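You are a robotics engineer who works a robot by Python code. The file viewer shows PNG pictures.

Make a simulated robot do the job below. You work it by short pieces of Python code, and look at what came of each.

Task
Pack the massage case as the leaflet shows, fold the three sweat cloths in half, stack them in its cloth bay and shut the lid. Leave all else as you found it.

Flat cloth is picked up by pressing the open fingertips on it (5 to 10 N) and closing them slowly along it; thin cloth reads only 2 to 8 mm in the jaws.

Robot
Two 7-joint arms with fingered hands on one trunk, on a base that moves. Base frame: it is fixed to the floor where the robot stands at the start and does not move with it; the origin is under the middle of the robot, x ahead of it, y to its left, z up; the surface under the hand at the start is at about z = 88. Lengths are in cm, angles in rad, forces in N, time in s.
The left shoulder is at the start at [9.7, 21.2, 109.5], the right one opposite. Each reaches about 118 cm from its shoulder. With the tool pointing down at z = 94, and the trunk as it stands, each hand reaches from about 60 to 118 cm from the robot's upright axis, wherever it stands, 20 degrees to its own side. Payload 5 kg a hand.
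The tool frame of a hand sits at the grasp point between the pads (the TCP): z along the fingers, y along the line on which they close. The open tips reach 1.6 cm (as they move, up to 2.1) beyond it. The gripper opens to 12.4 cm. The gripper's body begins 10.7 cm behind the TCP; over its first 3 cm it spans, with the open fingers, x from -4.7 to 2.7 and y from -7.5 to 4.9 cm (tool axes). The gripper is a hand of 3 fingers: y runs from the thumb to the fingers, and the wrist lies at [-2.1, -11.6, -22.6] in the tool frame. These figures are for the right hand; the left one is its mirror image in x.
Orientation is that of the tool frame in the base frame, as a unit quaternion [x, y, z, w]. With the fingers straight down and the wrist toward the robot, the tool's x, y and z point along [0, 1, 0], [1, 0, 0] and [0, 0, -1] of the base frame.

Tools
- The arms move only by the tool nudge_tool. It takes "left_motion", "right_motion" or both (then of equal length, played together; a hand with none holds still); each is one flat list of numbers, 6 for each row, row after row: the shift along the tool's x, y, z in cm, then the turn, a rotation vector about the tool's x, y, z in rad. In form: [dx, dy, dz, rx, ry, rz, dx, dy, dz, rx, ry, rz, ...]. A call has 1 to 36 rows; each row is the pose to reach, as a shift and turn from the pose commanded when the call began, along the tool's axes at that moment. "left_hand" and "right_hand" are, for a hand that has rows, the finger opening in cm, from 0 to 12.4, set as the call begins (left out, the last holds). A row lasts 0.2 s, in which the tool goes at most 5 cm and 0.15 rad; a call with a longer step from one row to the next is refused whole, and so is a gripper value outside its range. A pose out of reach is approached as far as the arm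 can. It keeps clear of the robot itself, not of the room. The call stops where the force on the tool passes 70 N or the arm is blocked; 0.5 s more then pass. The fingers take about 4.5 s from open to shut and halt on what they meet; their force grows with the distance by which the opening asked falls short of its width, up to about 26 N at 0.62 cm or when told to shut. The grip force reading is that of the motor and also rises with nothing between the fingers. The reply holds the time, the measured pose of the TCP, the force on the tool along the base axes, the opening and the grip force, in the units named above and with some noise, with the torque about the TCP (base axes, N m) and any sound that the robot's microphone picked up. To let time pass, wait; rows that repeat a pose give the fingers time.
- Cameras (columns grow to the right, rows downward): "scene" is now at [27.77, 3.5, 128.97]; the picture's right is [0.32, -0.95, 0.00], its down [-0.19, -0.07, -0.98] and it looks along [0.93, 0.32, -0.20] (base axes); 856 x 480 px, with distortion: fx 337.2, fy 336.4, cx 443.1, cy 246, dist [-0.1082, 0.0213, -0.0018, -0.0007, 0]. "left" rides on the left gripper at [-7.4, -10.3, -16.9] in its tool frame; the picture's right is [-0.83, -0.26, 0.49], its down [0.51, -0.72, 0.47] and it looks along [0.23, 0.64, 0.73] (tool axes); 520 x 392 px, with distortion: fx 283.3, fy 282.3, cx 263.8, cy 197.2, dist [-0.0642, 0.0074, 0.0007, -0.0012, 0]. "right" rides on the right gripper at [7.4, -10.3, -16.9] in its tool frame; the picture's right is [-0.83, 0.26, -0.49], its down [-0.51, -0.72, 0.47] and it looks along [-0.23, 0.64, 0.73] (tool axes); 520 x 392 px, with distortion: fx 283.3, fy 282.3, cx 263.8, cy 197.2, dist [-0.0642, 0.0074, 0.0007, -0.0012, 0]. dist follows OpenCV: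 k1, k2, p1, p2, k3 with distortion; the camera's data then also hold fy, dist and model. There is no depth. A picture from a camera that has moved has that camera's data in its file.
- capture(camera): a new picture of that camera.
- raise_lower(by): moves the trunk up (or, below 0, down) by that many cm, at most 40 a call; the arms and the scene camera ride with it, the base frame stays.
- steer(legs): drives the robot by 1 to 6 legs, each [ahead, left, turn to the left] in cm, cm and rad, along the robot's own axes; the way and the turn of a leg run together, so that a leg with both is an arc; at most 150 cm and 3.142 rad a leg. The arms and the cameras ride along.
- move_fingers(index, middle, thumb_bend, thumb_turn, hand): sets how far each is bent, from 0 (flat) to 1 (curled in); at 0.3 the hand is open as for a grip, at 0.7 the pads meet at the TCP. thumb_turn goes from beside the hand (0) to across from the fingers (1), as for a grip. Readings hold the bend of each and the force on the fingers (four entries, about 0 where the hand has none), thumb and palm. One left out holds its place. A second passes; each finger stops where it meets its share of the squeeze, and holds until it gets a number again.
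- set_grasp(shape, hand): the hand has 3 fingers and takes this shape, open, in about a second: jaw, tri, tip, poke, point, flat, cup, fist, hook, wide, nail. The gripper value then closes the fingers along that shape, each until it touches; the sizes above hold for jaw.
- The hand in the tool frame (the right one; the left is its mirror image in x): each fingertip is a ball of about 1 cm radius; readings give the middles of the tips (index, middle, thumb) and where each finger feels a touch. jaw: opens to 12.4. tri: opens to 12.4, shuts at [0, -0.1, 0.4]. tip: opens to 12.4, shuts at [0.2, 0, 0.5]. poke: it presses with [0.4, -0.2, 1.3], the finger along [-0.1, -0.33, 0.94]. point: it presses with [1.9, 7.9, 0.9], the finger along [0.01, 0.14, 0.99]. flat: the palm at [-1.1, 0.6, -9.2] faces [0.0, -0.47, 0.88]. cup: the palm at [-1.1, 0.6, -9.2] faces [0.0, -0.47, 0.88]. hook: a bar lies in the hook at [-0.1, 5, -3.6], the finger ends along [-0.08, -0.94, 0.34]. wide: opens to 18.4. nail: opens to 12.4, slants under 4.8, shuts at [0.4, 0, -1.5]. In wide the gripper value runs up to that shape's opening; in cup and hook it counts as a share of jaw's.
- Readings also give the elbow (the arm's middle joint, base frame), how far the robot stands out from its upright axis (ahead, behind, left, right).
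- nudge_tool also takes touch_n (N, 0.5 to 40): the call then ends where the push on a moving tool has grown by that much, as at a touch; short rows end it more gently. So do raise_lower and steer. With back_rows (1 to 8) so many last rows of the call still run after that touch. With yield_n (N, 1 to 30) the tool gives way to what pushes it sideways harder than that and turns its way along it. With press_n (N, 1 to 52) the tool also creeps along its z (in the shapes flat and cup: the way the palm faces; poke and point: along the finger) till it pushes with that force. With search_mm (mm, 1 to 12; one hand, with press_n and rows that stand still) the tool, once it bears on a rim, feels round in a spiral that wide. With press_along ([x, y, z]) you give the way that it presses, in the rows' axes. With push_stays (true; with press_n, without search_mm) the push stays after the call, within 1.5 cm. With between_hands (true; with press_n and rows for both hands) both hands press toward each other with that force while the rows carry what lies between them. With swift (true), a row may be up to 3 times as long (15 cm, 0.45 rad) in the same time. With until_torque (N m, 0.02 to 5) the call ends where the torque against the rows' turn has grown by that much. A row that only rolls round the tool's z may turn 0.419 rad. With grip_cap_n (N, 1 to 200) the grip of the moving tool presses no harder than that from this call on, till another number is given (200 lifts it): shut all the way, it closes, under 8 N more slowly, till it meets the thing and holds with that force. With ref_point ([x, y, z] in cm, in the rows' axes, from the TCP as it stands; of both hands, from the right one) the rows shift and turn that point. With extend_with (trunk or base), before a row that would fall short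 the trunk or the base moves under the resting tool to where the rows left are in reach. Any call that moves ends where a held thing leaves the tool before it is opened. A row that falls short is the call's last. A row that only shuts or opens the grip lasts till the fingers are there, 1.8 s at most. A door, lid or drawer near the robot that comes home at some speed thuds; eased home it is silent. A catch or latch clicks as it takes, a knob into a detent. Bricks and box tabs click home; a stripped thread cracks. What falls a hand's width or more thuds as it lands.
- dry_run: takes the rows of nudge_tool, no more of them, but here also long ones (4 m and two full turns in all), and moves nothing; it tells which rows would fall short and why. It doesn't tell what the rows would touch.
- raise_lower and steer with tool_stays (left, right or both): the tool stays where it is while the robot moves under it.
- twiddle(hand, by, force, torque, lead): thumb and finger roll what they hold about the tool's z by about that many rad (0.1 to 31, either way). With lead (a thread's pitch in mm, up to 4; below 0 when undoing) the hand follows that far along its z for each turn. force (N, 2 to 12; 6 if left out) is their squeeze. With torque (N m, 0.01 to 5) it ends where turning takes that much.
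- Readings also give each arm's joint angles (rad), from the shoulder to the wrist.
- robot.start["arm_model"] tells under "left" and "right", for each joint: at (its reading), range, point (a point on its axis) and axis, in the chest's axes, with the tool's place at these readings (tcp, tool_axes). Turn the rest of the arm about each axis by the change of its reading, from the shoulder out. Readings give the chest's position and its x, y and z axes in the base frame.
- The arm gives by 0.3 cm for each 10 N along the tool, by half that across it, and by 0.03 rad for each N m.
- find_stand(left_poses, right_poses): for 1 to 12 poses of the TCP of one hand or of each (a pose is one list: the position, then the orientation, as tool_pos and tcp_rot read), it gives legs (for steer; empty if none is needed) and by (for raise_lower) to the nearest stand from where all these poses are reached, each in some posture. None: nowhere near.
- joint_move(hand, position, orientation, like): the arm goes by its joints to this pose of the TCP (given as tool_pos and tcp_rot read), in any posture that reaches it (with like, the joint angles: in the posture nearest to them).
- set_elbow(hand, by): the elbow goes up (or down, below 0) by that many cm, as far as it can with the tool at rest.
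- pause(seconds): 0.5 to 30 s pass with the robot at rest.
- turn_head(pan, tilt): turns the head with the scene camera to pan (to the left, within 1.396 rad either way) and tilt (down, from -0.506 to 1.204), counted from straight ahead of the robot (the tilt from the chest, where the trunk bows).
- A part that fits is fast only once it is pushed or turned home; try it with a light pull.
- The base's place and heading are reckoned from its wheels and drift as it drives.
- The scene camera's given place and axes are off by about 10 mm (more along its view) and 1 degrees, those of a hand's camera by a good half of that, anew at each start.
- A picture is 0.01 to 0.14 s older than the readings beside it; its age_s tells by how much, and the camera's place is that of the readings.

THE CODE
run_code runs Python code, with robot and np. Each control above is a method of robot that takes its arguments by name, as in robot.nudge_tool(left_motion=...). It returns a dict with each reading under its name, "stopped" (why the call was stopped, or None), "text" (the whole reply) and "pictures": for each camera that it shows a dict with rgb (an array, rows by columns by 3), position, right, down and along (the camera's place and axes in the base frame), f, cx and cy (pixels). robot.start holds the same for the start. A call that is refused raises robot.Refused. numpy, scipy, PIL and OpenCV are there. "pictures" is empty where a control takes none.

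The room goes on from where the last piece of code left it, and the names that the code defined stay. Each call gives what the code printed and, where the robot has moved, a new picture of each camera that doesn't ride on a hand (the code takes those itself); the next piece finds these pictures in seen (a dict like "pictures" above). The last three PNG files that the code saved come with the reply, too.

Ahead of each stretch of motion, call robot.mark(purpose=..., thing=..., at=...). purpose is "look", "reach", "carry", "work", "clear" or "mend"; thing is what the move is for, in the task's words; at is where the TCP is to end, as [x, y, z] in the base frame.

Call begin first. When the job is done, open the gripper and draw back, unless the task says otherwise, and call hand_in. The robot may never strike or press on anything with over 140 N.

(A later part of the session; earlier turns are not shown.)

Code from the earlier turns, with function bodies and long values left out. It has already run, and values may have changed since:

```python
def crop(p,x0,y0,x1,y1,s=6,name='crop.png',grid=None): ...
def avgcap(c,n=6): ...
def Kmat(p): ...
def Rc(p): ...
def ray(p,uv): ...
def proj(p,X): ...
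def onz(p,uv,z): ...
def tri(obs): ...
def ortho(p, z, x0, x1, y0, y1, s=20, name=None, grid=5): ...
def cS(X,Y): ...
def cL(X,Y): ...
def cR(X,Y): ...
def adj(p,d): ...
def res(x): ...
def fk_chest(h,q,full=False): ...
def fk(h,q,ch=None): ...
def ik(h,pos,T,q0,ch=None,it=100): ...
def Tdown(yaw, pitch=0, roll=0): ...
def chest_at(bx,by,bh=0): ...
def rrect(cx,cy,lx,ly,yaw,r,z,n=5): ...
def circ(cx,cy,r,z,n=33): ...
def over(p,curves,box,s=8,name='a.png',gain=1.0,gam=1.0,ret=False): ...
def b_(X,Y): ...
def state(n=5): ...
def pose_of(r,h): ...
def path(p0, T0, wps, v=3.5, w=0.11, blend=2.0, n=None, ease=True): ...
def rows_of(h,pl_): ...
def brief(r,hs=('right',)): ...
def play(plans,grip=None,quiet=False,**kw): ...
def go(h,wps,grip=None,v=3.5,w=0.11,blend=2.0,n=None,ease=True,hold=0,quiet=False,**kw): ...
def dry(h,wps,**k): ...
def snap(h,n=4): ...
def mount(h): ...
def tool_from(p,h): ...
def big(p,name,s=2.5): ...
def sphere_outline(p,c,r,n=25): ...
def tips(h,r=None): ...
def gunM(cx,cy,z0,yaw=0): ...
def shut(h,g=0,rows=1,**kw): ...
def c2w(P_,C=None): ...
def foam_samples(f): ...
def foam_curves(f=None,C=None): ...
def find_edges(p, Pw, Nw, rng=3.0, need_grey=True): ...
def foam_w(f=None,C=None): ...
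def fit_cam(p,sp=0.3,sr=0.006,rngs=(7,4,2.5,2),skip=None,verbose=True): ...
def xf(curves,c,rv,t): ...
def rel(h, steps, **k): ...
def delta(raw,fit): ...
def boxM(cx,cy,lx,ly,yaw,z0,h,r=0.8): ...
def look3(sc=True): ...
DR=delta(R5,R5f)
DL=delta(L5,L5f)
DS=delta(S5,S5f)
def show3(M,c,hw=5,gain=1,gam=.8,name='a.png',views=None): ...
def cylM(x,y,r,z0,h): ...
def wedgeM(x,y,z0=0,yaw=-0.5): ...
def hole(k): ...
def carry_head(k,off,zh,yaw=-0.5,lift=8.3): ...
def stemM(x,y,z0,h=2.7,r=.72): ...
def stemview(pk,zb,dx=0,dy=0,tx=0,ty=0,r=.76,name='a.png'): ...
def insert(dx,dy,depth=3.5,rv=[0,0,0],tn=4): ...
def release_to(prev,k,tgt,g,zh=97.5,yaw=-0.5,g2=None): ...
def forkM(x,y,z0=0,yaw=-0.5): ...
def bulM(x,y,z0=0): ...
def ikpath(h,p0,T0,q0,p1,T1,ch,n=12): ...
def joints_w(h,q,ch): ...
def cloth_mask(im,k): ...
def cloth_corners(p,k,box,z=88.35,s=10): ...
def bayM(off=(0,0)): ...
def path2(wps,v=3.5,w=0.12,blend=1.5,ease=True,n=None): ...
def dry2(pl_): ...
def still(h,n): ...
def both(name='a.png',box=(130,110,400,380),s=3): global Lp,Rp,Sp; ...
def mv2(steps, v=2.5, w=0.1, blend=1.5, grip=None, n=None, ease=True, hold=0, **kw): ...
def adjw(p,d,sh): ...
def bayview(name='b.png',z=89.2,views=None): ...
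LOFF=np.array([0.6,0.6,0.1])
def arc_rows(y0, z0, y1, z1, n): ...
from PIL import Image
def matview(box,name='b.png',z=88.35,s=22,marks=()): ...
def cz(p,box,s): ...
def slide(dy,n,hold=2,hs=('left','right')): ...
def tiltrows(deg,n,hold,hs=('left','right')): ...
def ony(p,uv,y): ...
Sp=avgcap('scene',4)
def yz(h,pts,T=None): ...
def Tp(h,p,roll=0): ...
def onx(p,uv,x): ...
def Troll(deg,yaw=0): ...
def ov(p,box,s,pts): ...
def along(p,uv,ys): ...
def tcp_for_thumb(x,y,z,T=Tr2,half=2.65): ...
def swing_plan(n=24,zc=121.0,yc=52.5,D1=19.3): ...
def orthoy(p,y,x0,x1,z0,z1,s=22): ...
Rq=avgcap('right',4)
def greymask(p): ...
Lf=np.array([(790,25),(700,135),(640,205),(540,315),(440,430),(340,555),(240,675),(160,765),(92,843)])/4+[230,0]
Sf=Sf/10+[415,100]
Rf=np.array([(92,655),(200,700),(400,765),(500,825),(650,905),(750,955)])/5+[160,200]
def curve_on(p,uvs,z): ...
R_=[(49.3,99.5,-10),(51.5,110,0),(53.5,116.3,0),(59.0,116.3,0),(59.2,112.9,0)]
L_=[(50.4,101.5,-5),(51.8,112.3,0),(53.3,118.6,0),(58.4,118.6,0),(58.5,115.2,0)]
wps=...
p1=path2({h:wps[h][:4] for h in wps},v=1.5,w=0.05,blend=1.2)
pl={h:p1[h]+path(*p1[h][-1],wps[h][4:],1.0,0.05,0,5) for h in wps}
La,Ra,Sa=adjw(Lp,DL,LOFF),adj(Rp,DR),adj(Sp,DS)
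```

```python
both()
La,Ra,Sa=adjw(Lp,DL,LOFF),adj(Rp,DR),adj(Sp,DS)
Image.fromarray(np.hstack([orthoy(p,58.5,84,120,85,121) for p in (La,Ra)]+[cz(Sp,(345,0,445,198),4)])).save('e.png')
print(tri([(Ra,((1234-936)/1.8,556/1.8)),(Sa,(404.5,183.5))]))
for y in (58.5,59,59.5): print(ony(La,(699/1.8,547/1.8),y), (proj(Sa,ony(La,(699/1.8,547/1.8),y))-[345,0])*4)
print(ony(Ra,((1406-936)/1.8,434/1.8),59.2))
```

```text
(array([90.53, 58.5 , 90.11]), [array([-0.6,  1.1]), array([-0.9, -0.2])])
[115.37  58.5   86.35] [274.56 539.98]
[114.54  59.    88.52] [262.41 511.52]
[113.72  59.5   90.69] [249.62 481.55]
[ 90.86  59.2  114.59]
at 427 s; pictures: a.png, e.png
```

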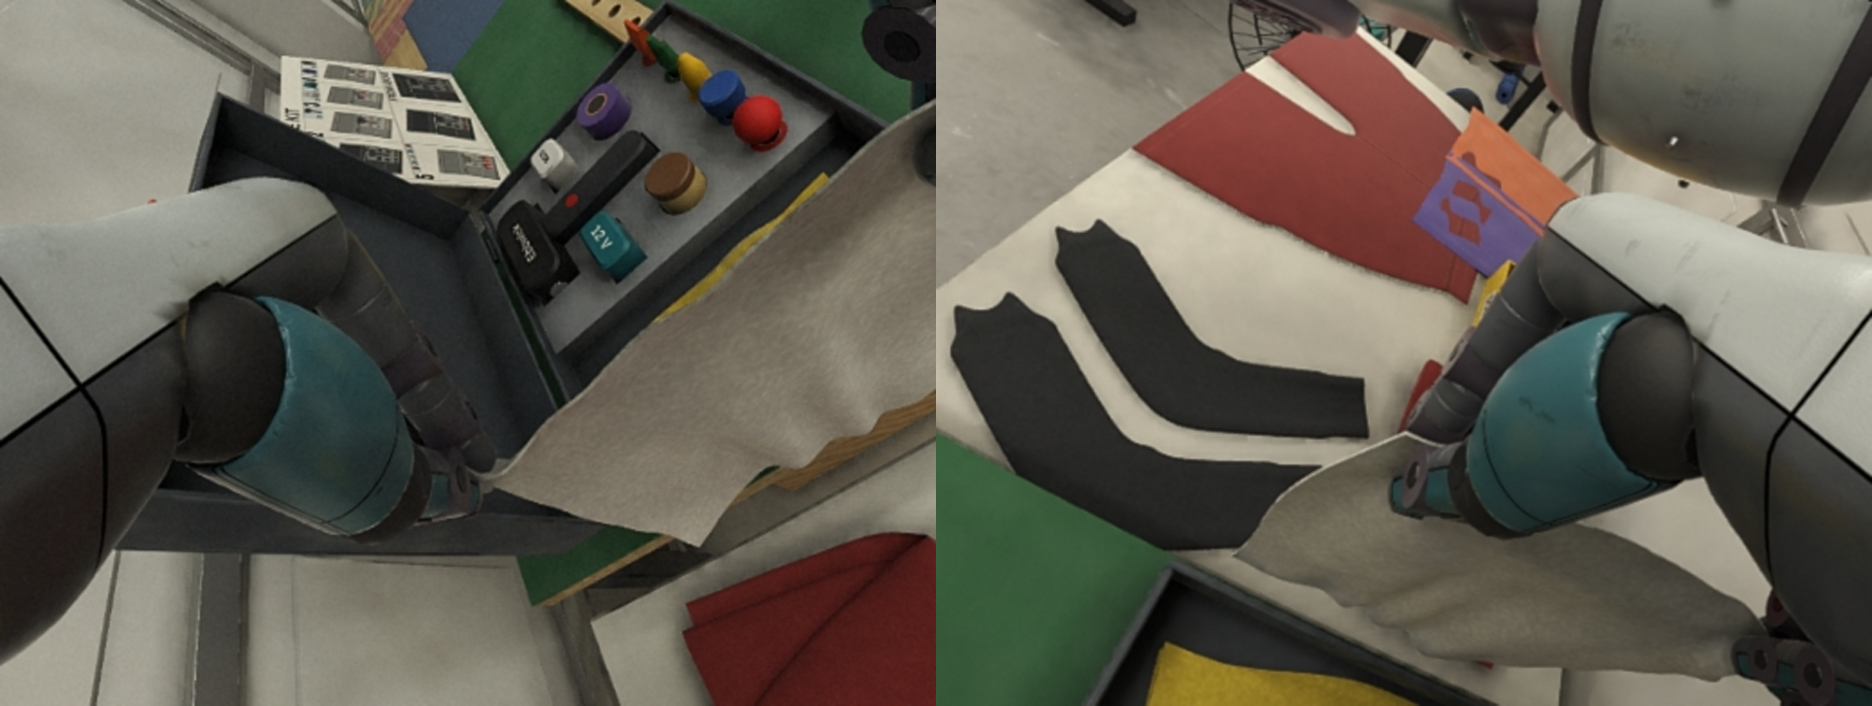

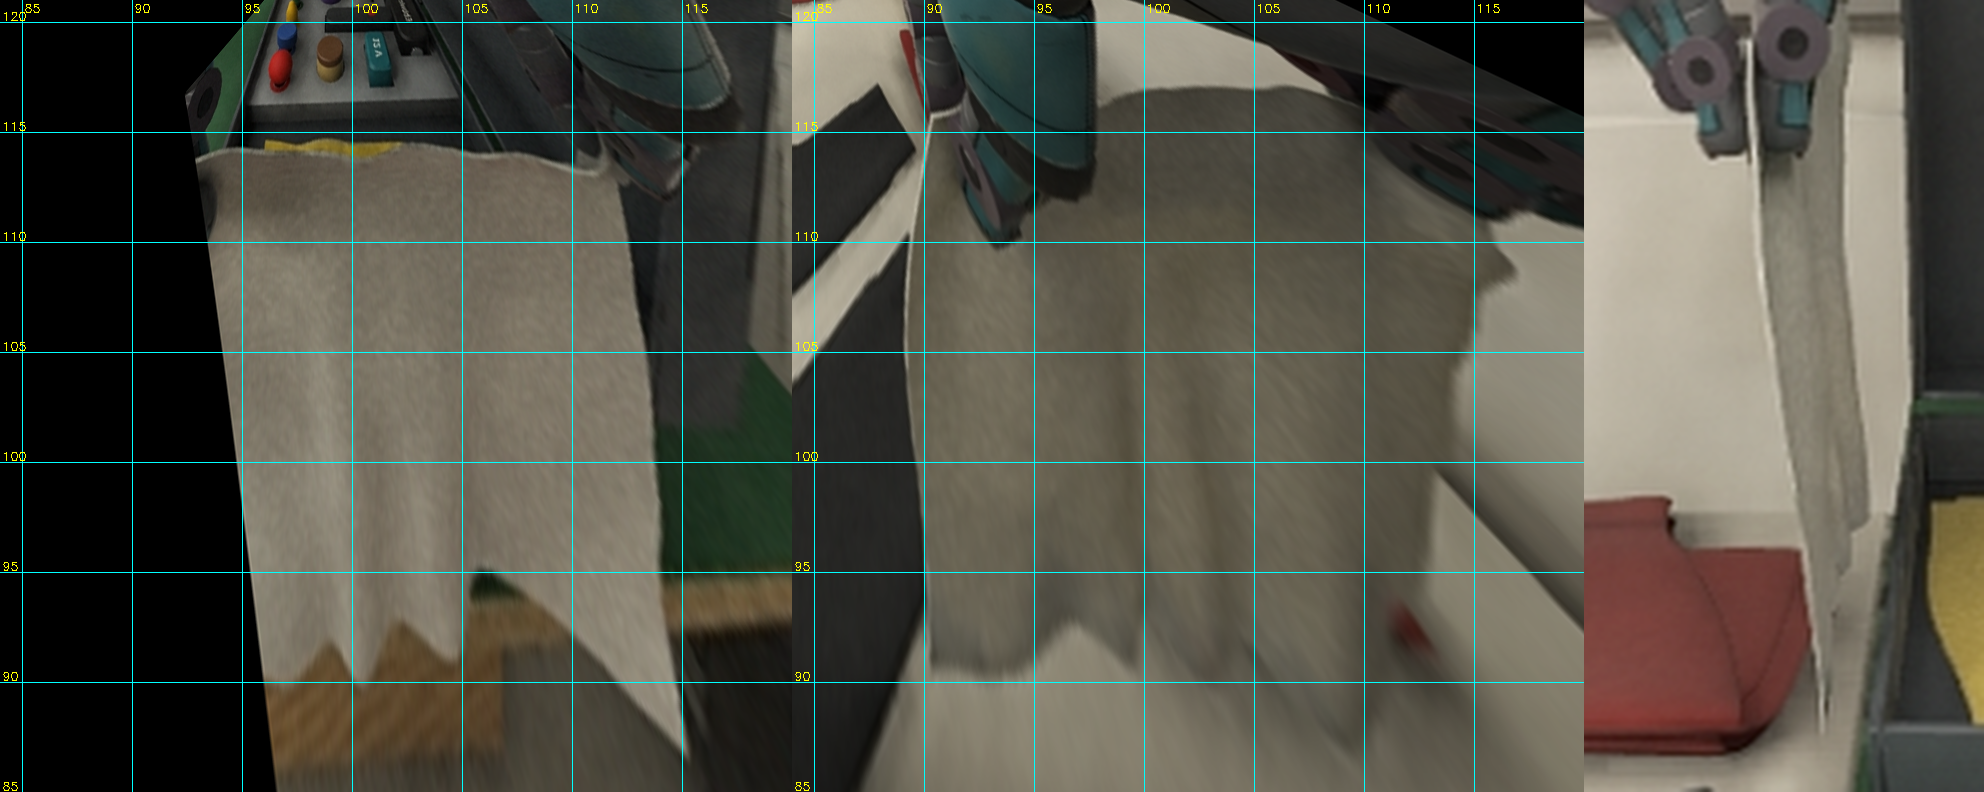

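```python
robot.mark(purpose='mend',thing='grey sweat cloth',at=[92.4,41.3,99.9])
A_=[(57.2,115.3,-0.7),(53.8,116.4,-0.6),(54.0,113.8,-0.6),(56.4,112.4,-0.7),(56.2,111.5,-0.6)]
B_=[(52.8,110.1,-0.1),(48.0,106.5,0.3),(43.8,102.8,0.45),(41.3,99.9,0.45)]
def W(P): return {'right':[((92.4,y,z),Tp('right',0)) for y,z,d in P],'left':[((111.65,y+d,z+1.75),Tp('left',18)) for y,z,d in P]}
wa=W(A_); pl=path2(wa,v=0.9,w=0.05,blend=0.6); dry2(pl)
r=play(pl); both()
La,Ra,Sa=adjw(Lp,DL,LOFF),adj(Rp,DR),adj(Sp,DS)
Image.fromarray(np.hstack([orthoy(p,55.5,84,120,85,121) for p in (La,Ra)]+[cz(Sp,(380,10,480,208),4)])).save('e.png')
```

```text
17 every row is in reach
left fingertips at the last pose, as now bent (base frame): [[111.3, 55.6, 112.6], [113.3, 55.2, 113.1], [112.4, 56.6, 113.0]]
right fingertips at the last pose, as now bent (base frame): [[92.0, 56.6, 111.0], [93.9, 56.3, 111.0], [92.5, 55.1, 111.0]]
right t 431.1 pos [ 92.37  56.19 111.49] yaw 90.0 z [-0.01 -0.   -1.  ] F [0.2, 0.1, -0.4] M [-0.01, -0.01, 0.02] gap 0.0 grip 19.8 ff [0.0, 0.0, 0.1, 0.0, 0.0, 0.1] 
   tips [[0.41, 0.52, 0.51], [-1.46, 0.21, 0.54], [-0.11, -0.98, 0.52]] q [2.489, 0.48, -1.506, 1.431, 2.173, -1.269, -0.604]
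left t 431.1 pos [111.6   55.58 113.16] yaw -90.0 z [ 0.31  0.   -0.95] F [-0.7, -0.2, -0.4] M [0.0, -0.07, 0.05] gap 0.0 grip 20.5 ff [0.0, 0.0, 0.0, 0.0, 0.0, 0.1] 
   tips [[-0.51, 0.04, 0.36], [1.59, 0.4, 0.68], [0.72, -0.99, 0.38]] q [2.272, 0.36, -1.054, 0.988, 1.686, -1.456, -1.009]
   ["left joints allow a turn about the tool's z of: [0.698, -1.396]", "right joints allow a turn about the tool's z of: [2.269, -1.396]"]
at 432 s; pictures: scene, a.png, e.png
```

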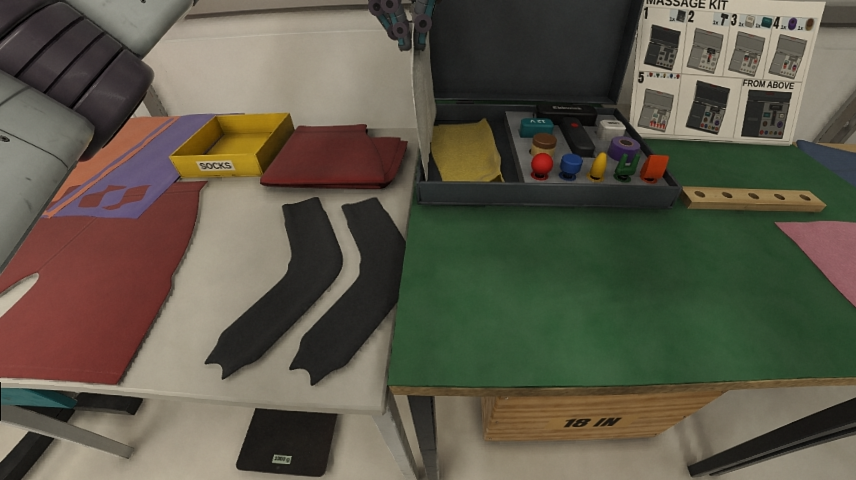

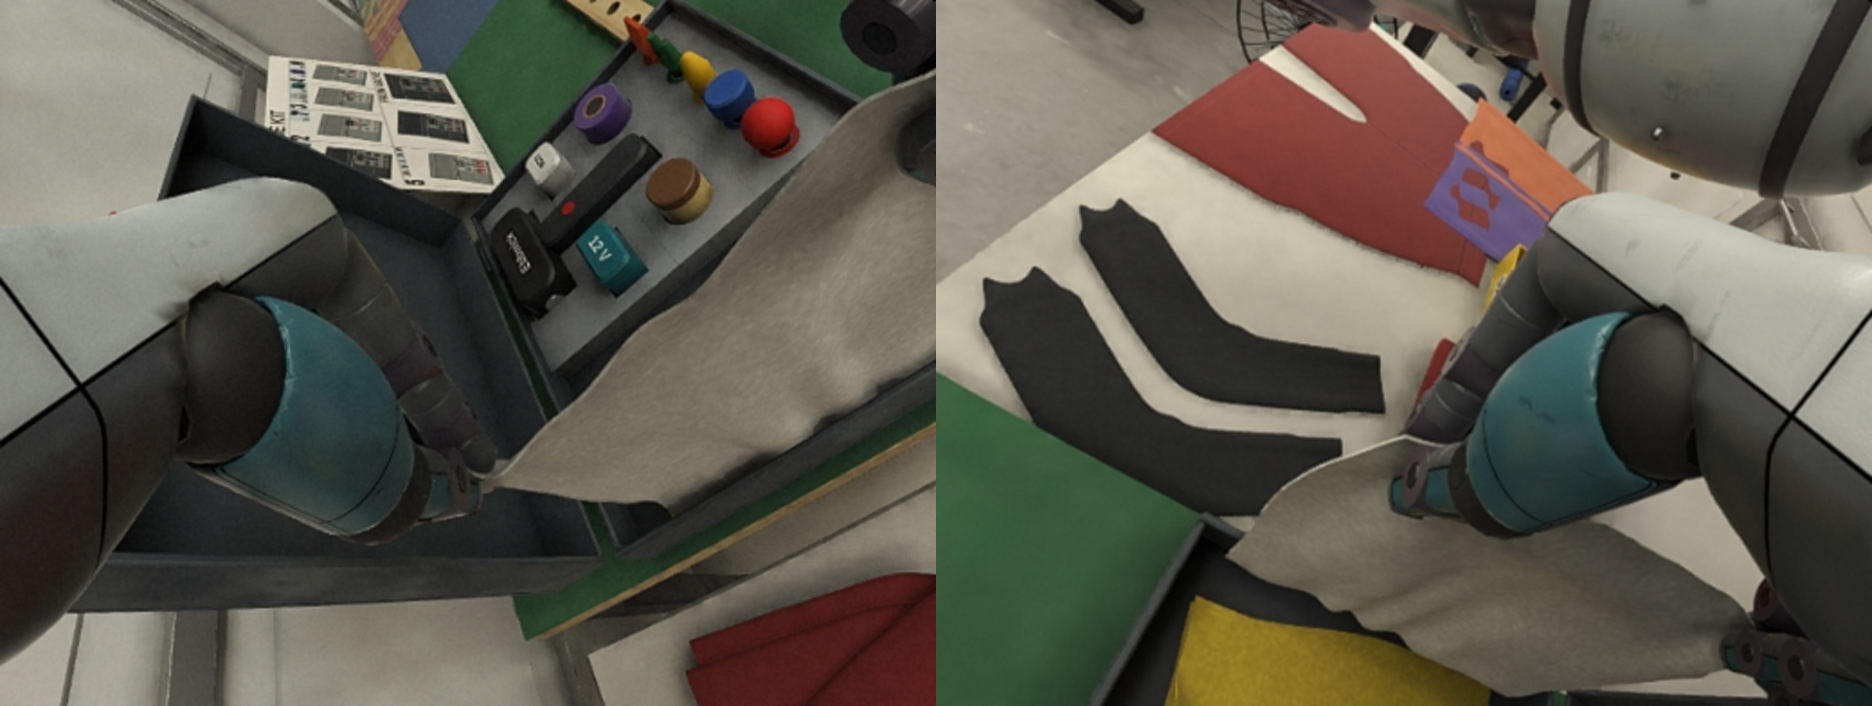

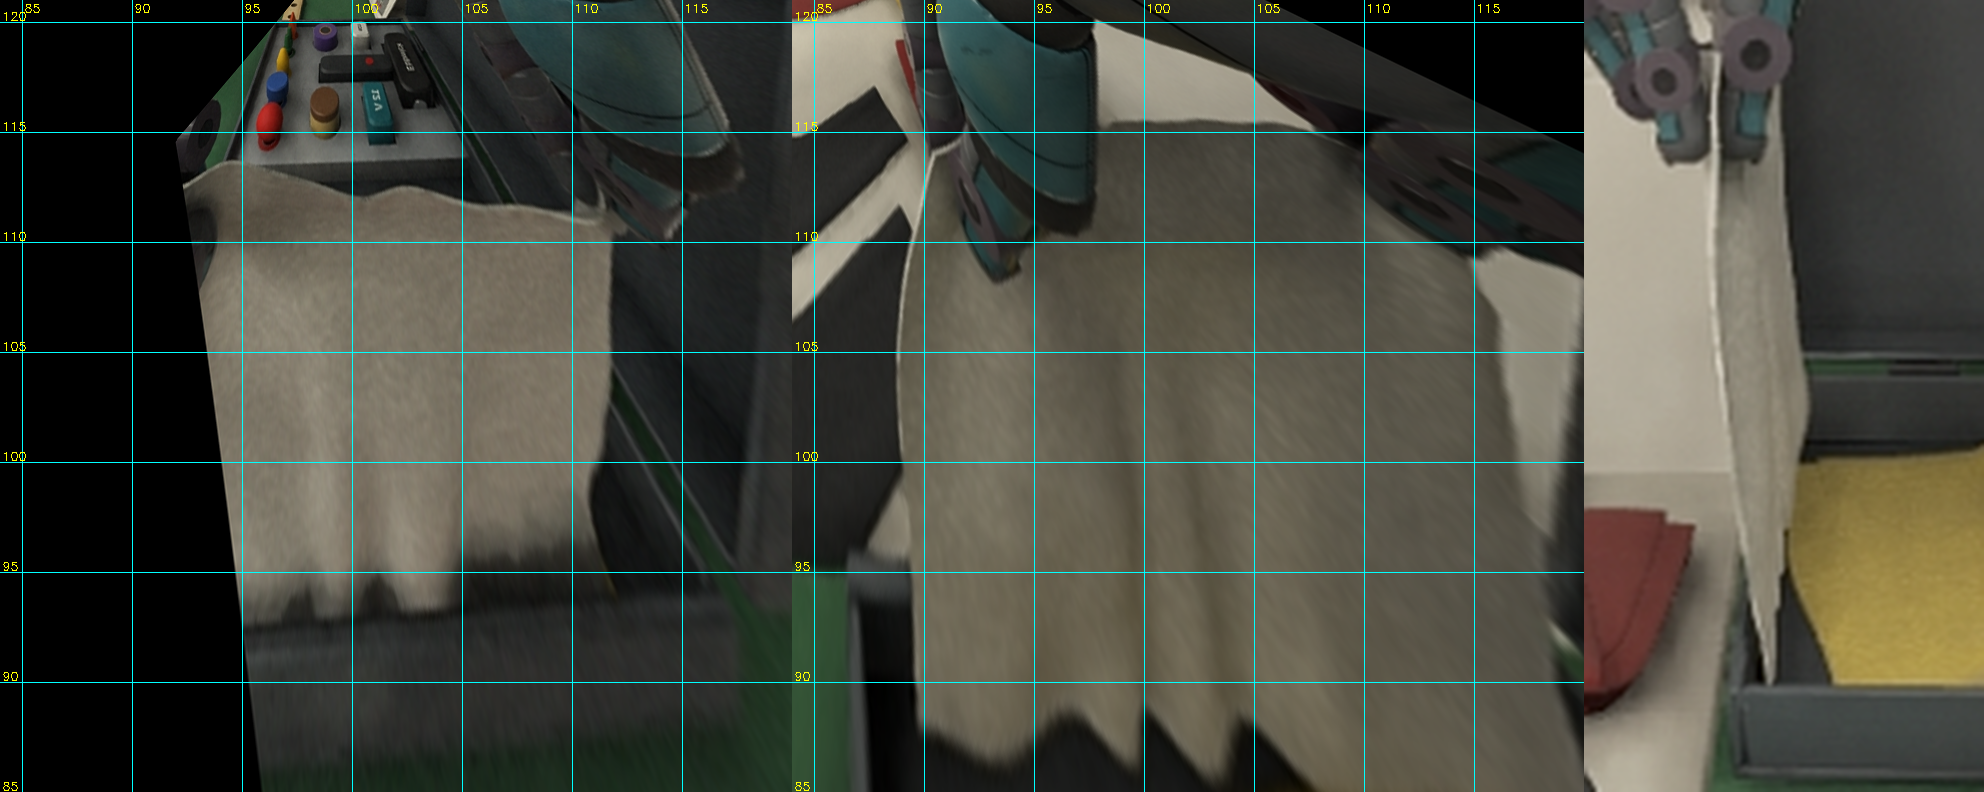

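```python
def W(P,dz=2.1): return {'right':[((92.4,y,z),Tp('right',0)) for y,z,d in P],'left':[((111.6,y+d,z+dz),Tp('left',18)) for y,z,d in P]}
B_=[(52.8,110.2,-0.1),(47.8,106.7,0.3),(43.4,103.0,0.45),(41.0,99.9,0.45)]
pl=path2(W(B_),v=1.1,w=0.05,blend=0.8); dry2(pl)
r=play(pl); both(); bayview('b.png',z=89.4)
Image.fromarray(np.hstack([cz(Rp,(150,170,310,362),5),cz(Sp,(415,100,535,196),10)])).save('c.png')
```

```text
20 every row is in reach
left fingertips at the last pose, as now bent (base frame): [[111.2, 41.4, 101.5], [113.3, 41.0, 102.0], [112.4, 42.4, 101.9]]
right fingertips at the last pose, as now bent (base frame): [[92.0, 41.4, 99.3], [93.9, 41.1, 99.4], [92.5, 39.9, 99.3]]
right t 435.9 pos [92.42 40.98 99.86] yaw 89.9 z [ 0. -0. -1.] F [0.3, -0.4, 0.1] M [0.02, 0.03, 0.04] gap 0.0 grip 20.3 ff [0.0, 0.1, 0.0, 0.0, 0.0, 0.0] 
   tips [[0.41, 0.52, 0.51], [-1.46, 0.21, 0.54], [-0.11, -0.98, 0.52]] q [2.353, 0.761, -1.541, 1.588, 2.133, -1.234, -0.791]
left t 435.9 pos [111.55  41.38 102.07] yaw -90.5 z [ 0.31 -0.01 -0.95] F [-1.0, -0.2, -0.5] M [-0.01, -0.16, 0.09] gap 0.0 grip 20.2 ff [0.0, 0.0, 0.0, 0.1, 0.0, 0.0] 
   tips [[-0.51, 0.04, 0.36], [1.59, 0.4, 0.68], [0.72, -0.99, 0.38]] q [2.157, 0.211, -1.122, 1.012, 1.588, -1.274, -0.92]
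   ["left joints allow a turn about the tool's z of: [0.698, -1.396]", "right joints allow a turn about the tool's z of: [2.443, -1.571]"]
at 437 s; pictures: scene, a.png, b.png, c.png
```

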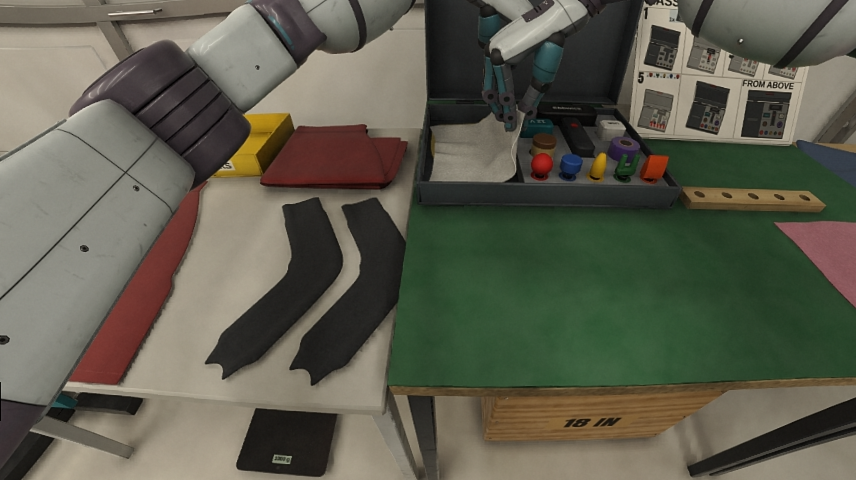

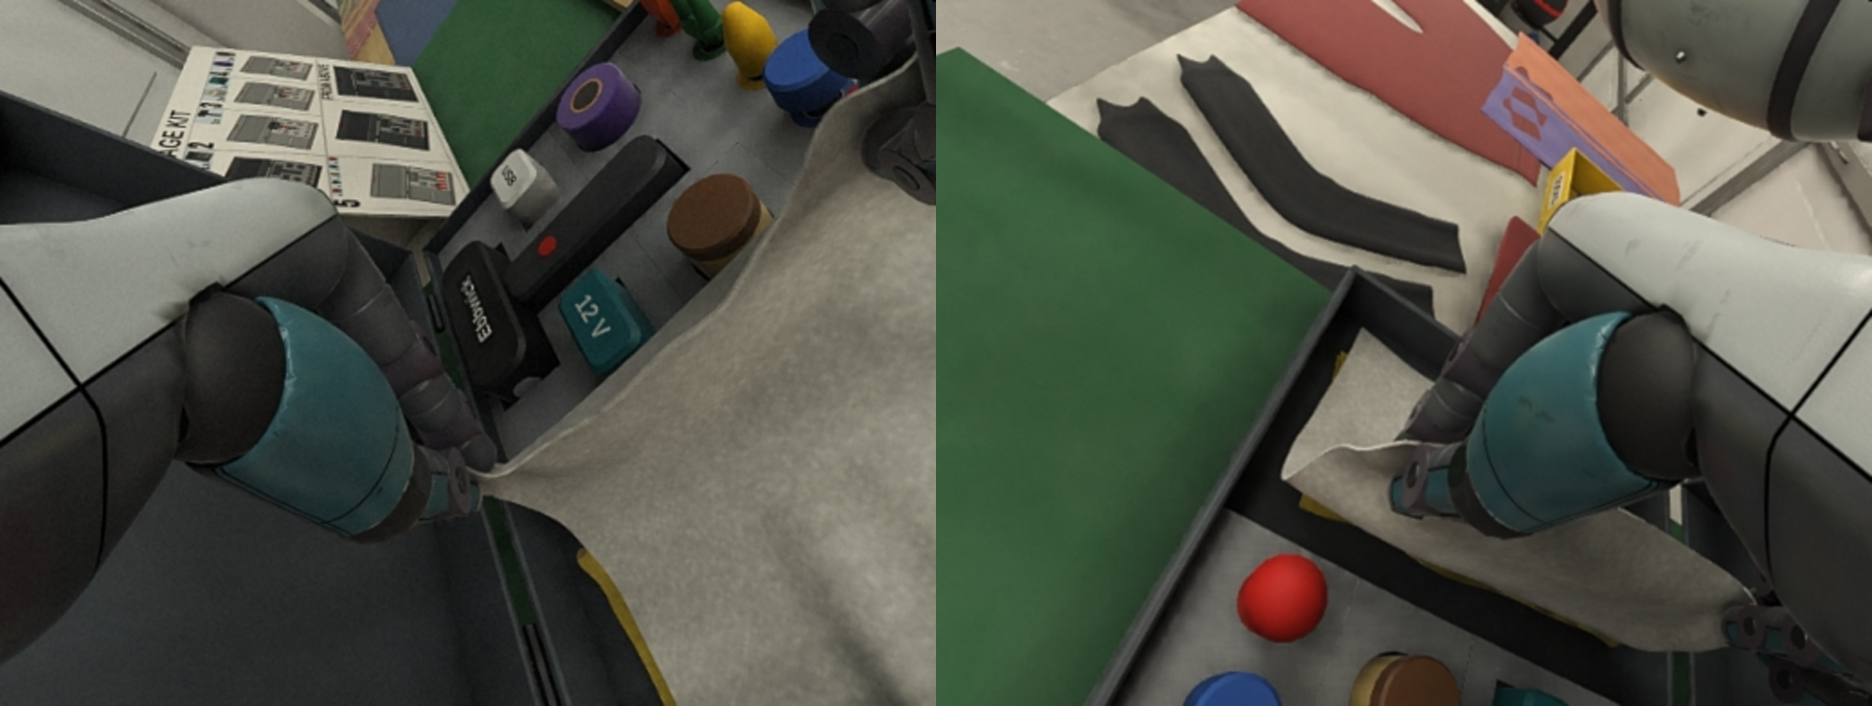

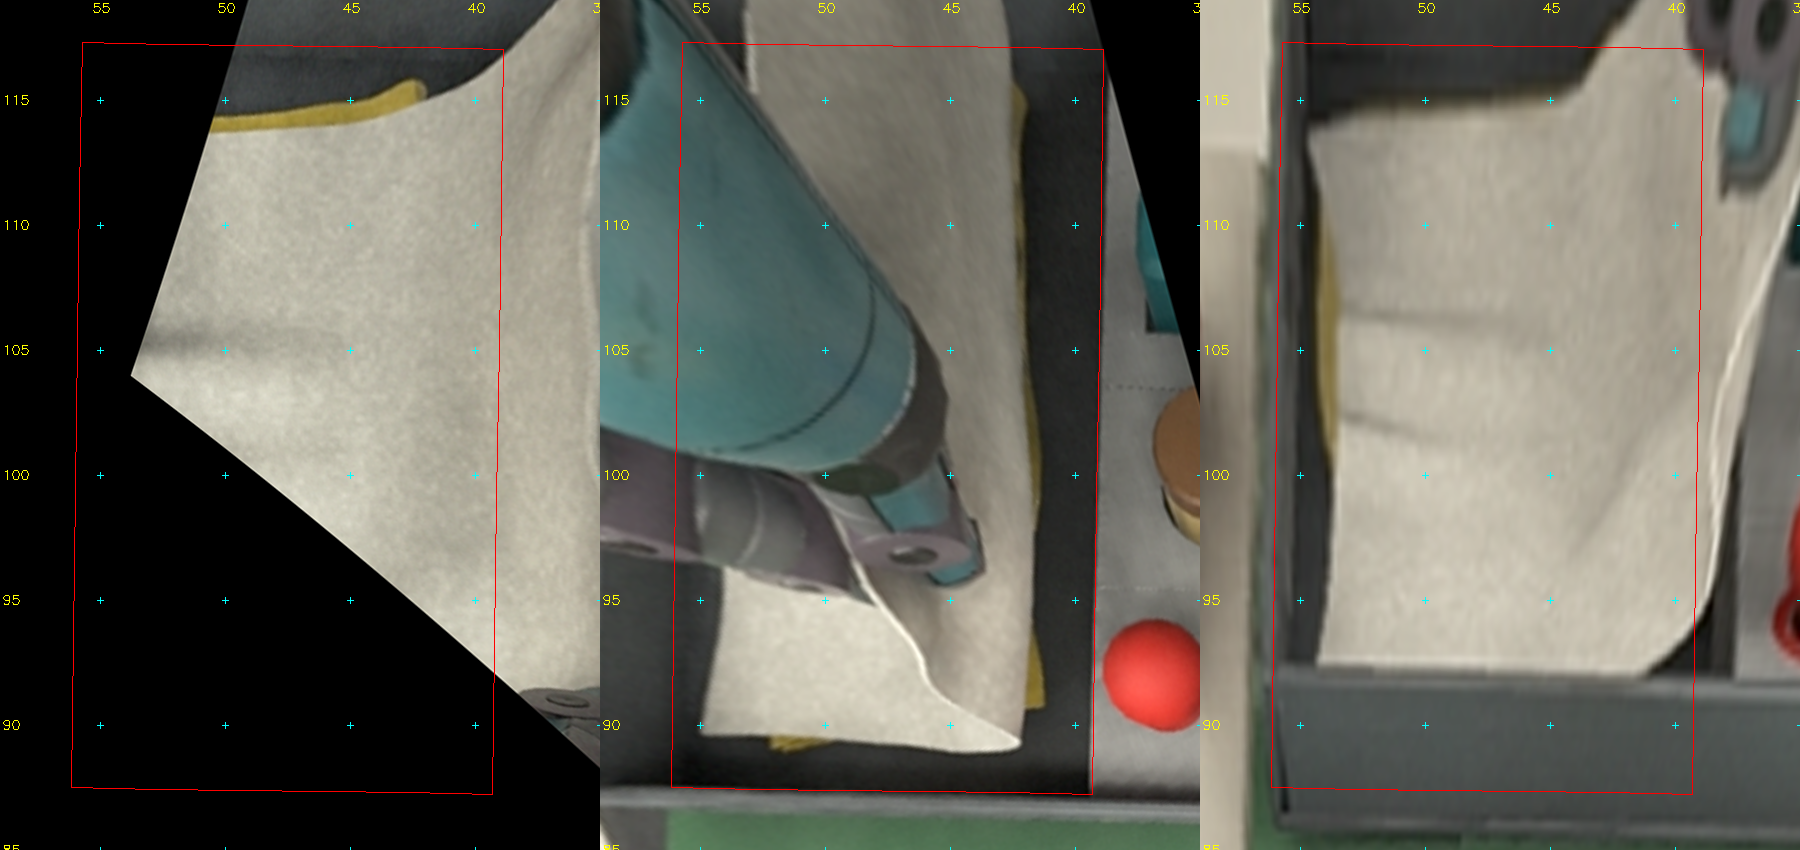

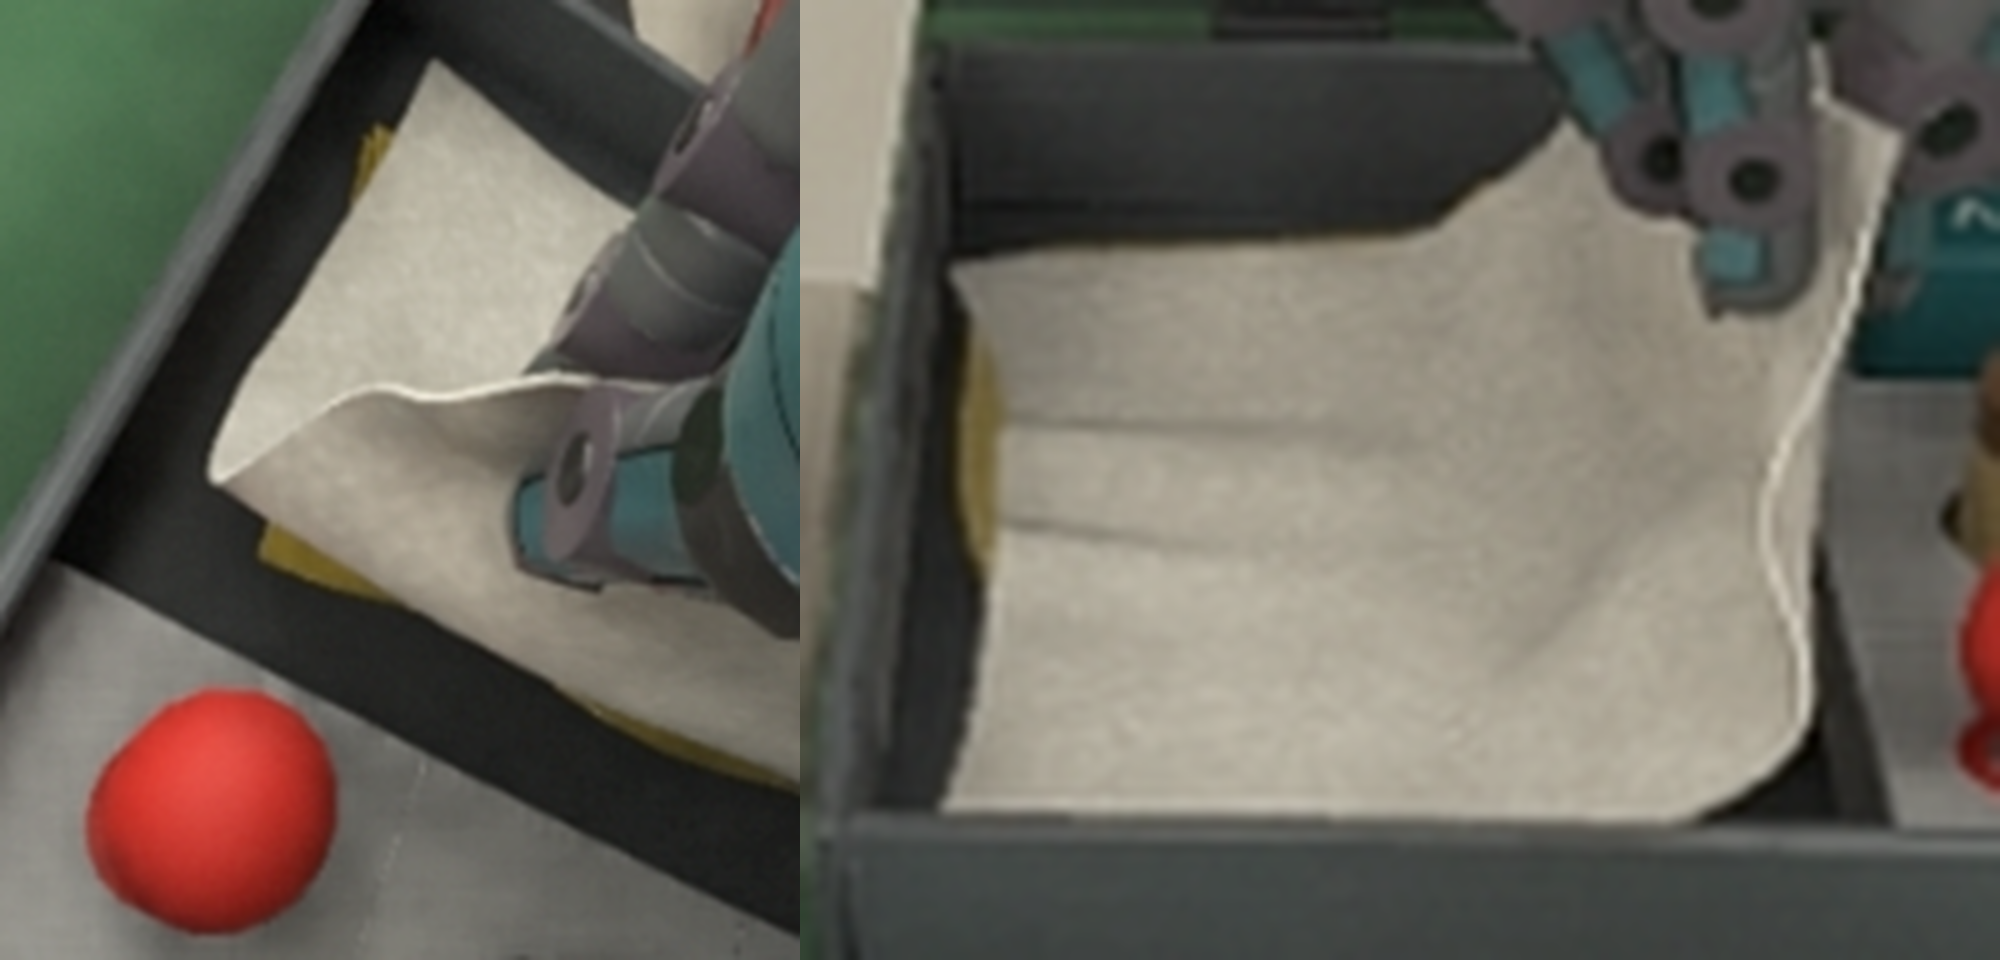

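```python
robot.mark(purpose='work',thing='grey sweat cloth',at=[92.3,49.6,92.3])
R_=[(43.3,98.9,-5),(45.9,96.8,-12),(47.7,94.2,-20),(49.6,92.3,-25)]
L_=[(44.2,100.7,-2),(47.4,98.0,-5),(49.7,94.8,-8),(51.8,92.6,-10)]
wps={'right':[((92.3,y,z),Tp('right',0,ro)) for y,z,ro in R_],
     'left':[((111.5,y,z),Tp('left',18,ro)) for y,z,ro in L_]}
pl=path2(wps,v=1.1,w=0.05,blend=0.7); dry2(pl)
r=play(pl); both(); bayview('b.png',z=89.8)
Image.fromarray(np.hstack([cz(Rp,(150,200,310,392),5),cz(Sp,(415,100,535,196),10)])).save('c.png')
```

```text
16 every row is in reach
left fingertips at the last pose, as now bent (base frame): [[111.1, 51.8, 92.0], [113.2, 51.3, 92.6], [112.3, 52.8, 92.3]]
right fingertips at the last pose, as now bent (base frame): [[91.9, 49.8, 91.7], [93.8, 49.5, 91.8], [92.4, 48.4, 92.3]]
right t 440.8 pos [92.28 49.58 92.32] yaw 90.0 z [-0.   -0.42 -0.91] F [0.3, 0.0, 0.1] M [0.07, -0.1, 0.01] gap 0.0 grip 20.1 ff [0.1, 0.0, 0.0, 0.1, 0.0, 0.1] 
   tips [[0.43, 0.59, 0.51], [-1.54, 0.26, 0.5], [-0.14, -0.93, 0.49]] q [2.424, 0.456, -1.747, 1.532, 1.897, -1.325, -0.546]
left t 440.8 pos [111.47  51.8   92.58] yaw -93.0 z [ 0.31 -0.17 -0.94] F [-1.4, -0.6, -0.1] M [0.07, -0.1, 0.09] gap 0.0 grip 20.2 ff [0.0, 0.0, 0.0, 0.0, 0.0, 0.0] 
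   tips [[-0.51, 0.04, 0.36], [1.66, 0.28, 0.62], [0.72, -0.99, 0.38]] q [1.944, 0.422, -1.021, 1.155, 1.7, -1.182, -1.114]
   ["left joints allow a turn about the tool's z of: [1.571, -1.396]", "right joints allow a turn about the tool's z of: [2.269, -1.222]"]
at 441 s; pictures: scene, a.png, b.png, c.png
```

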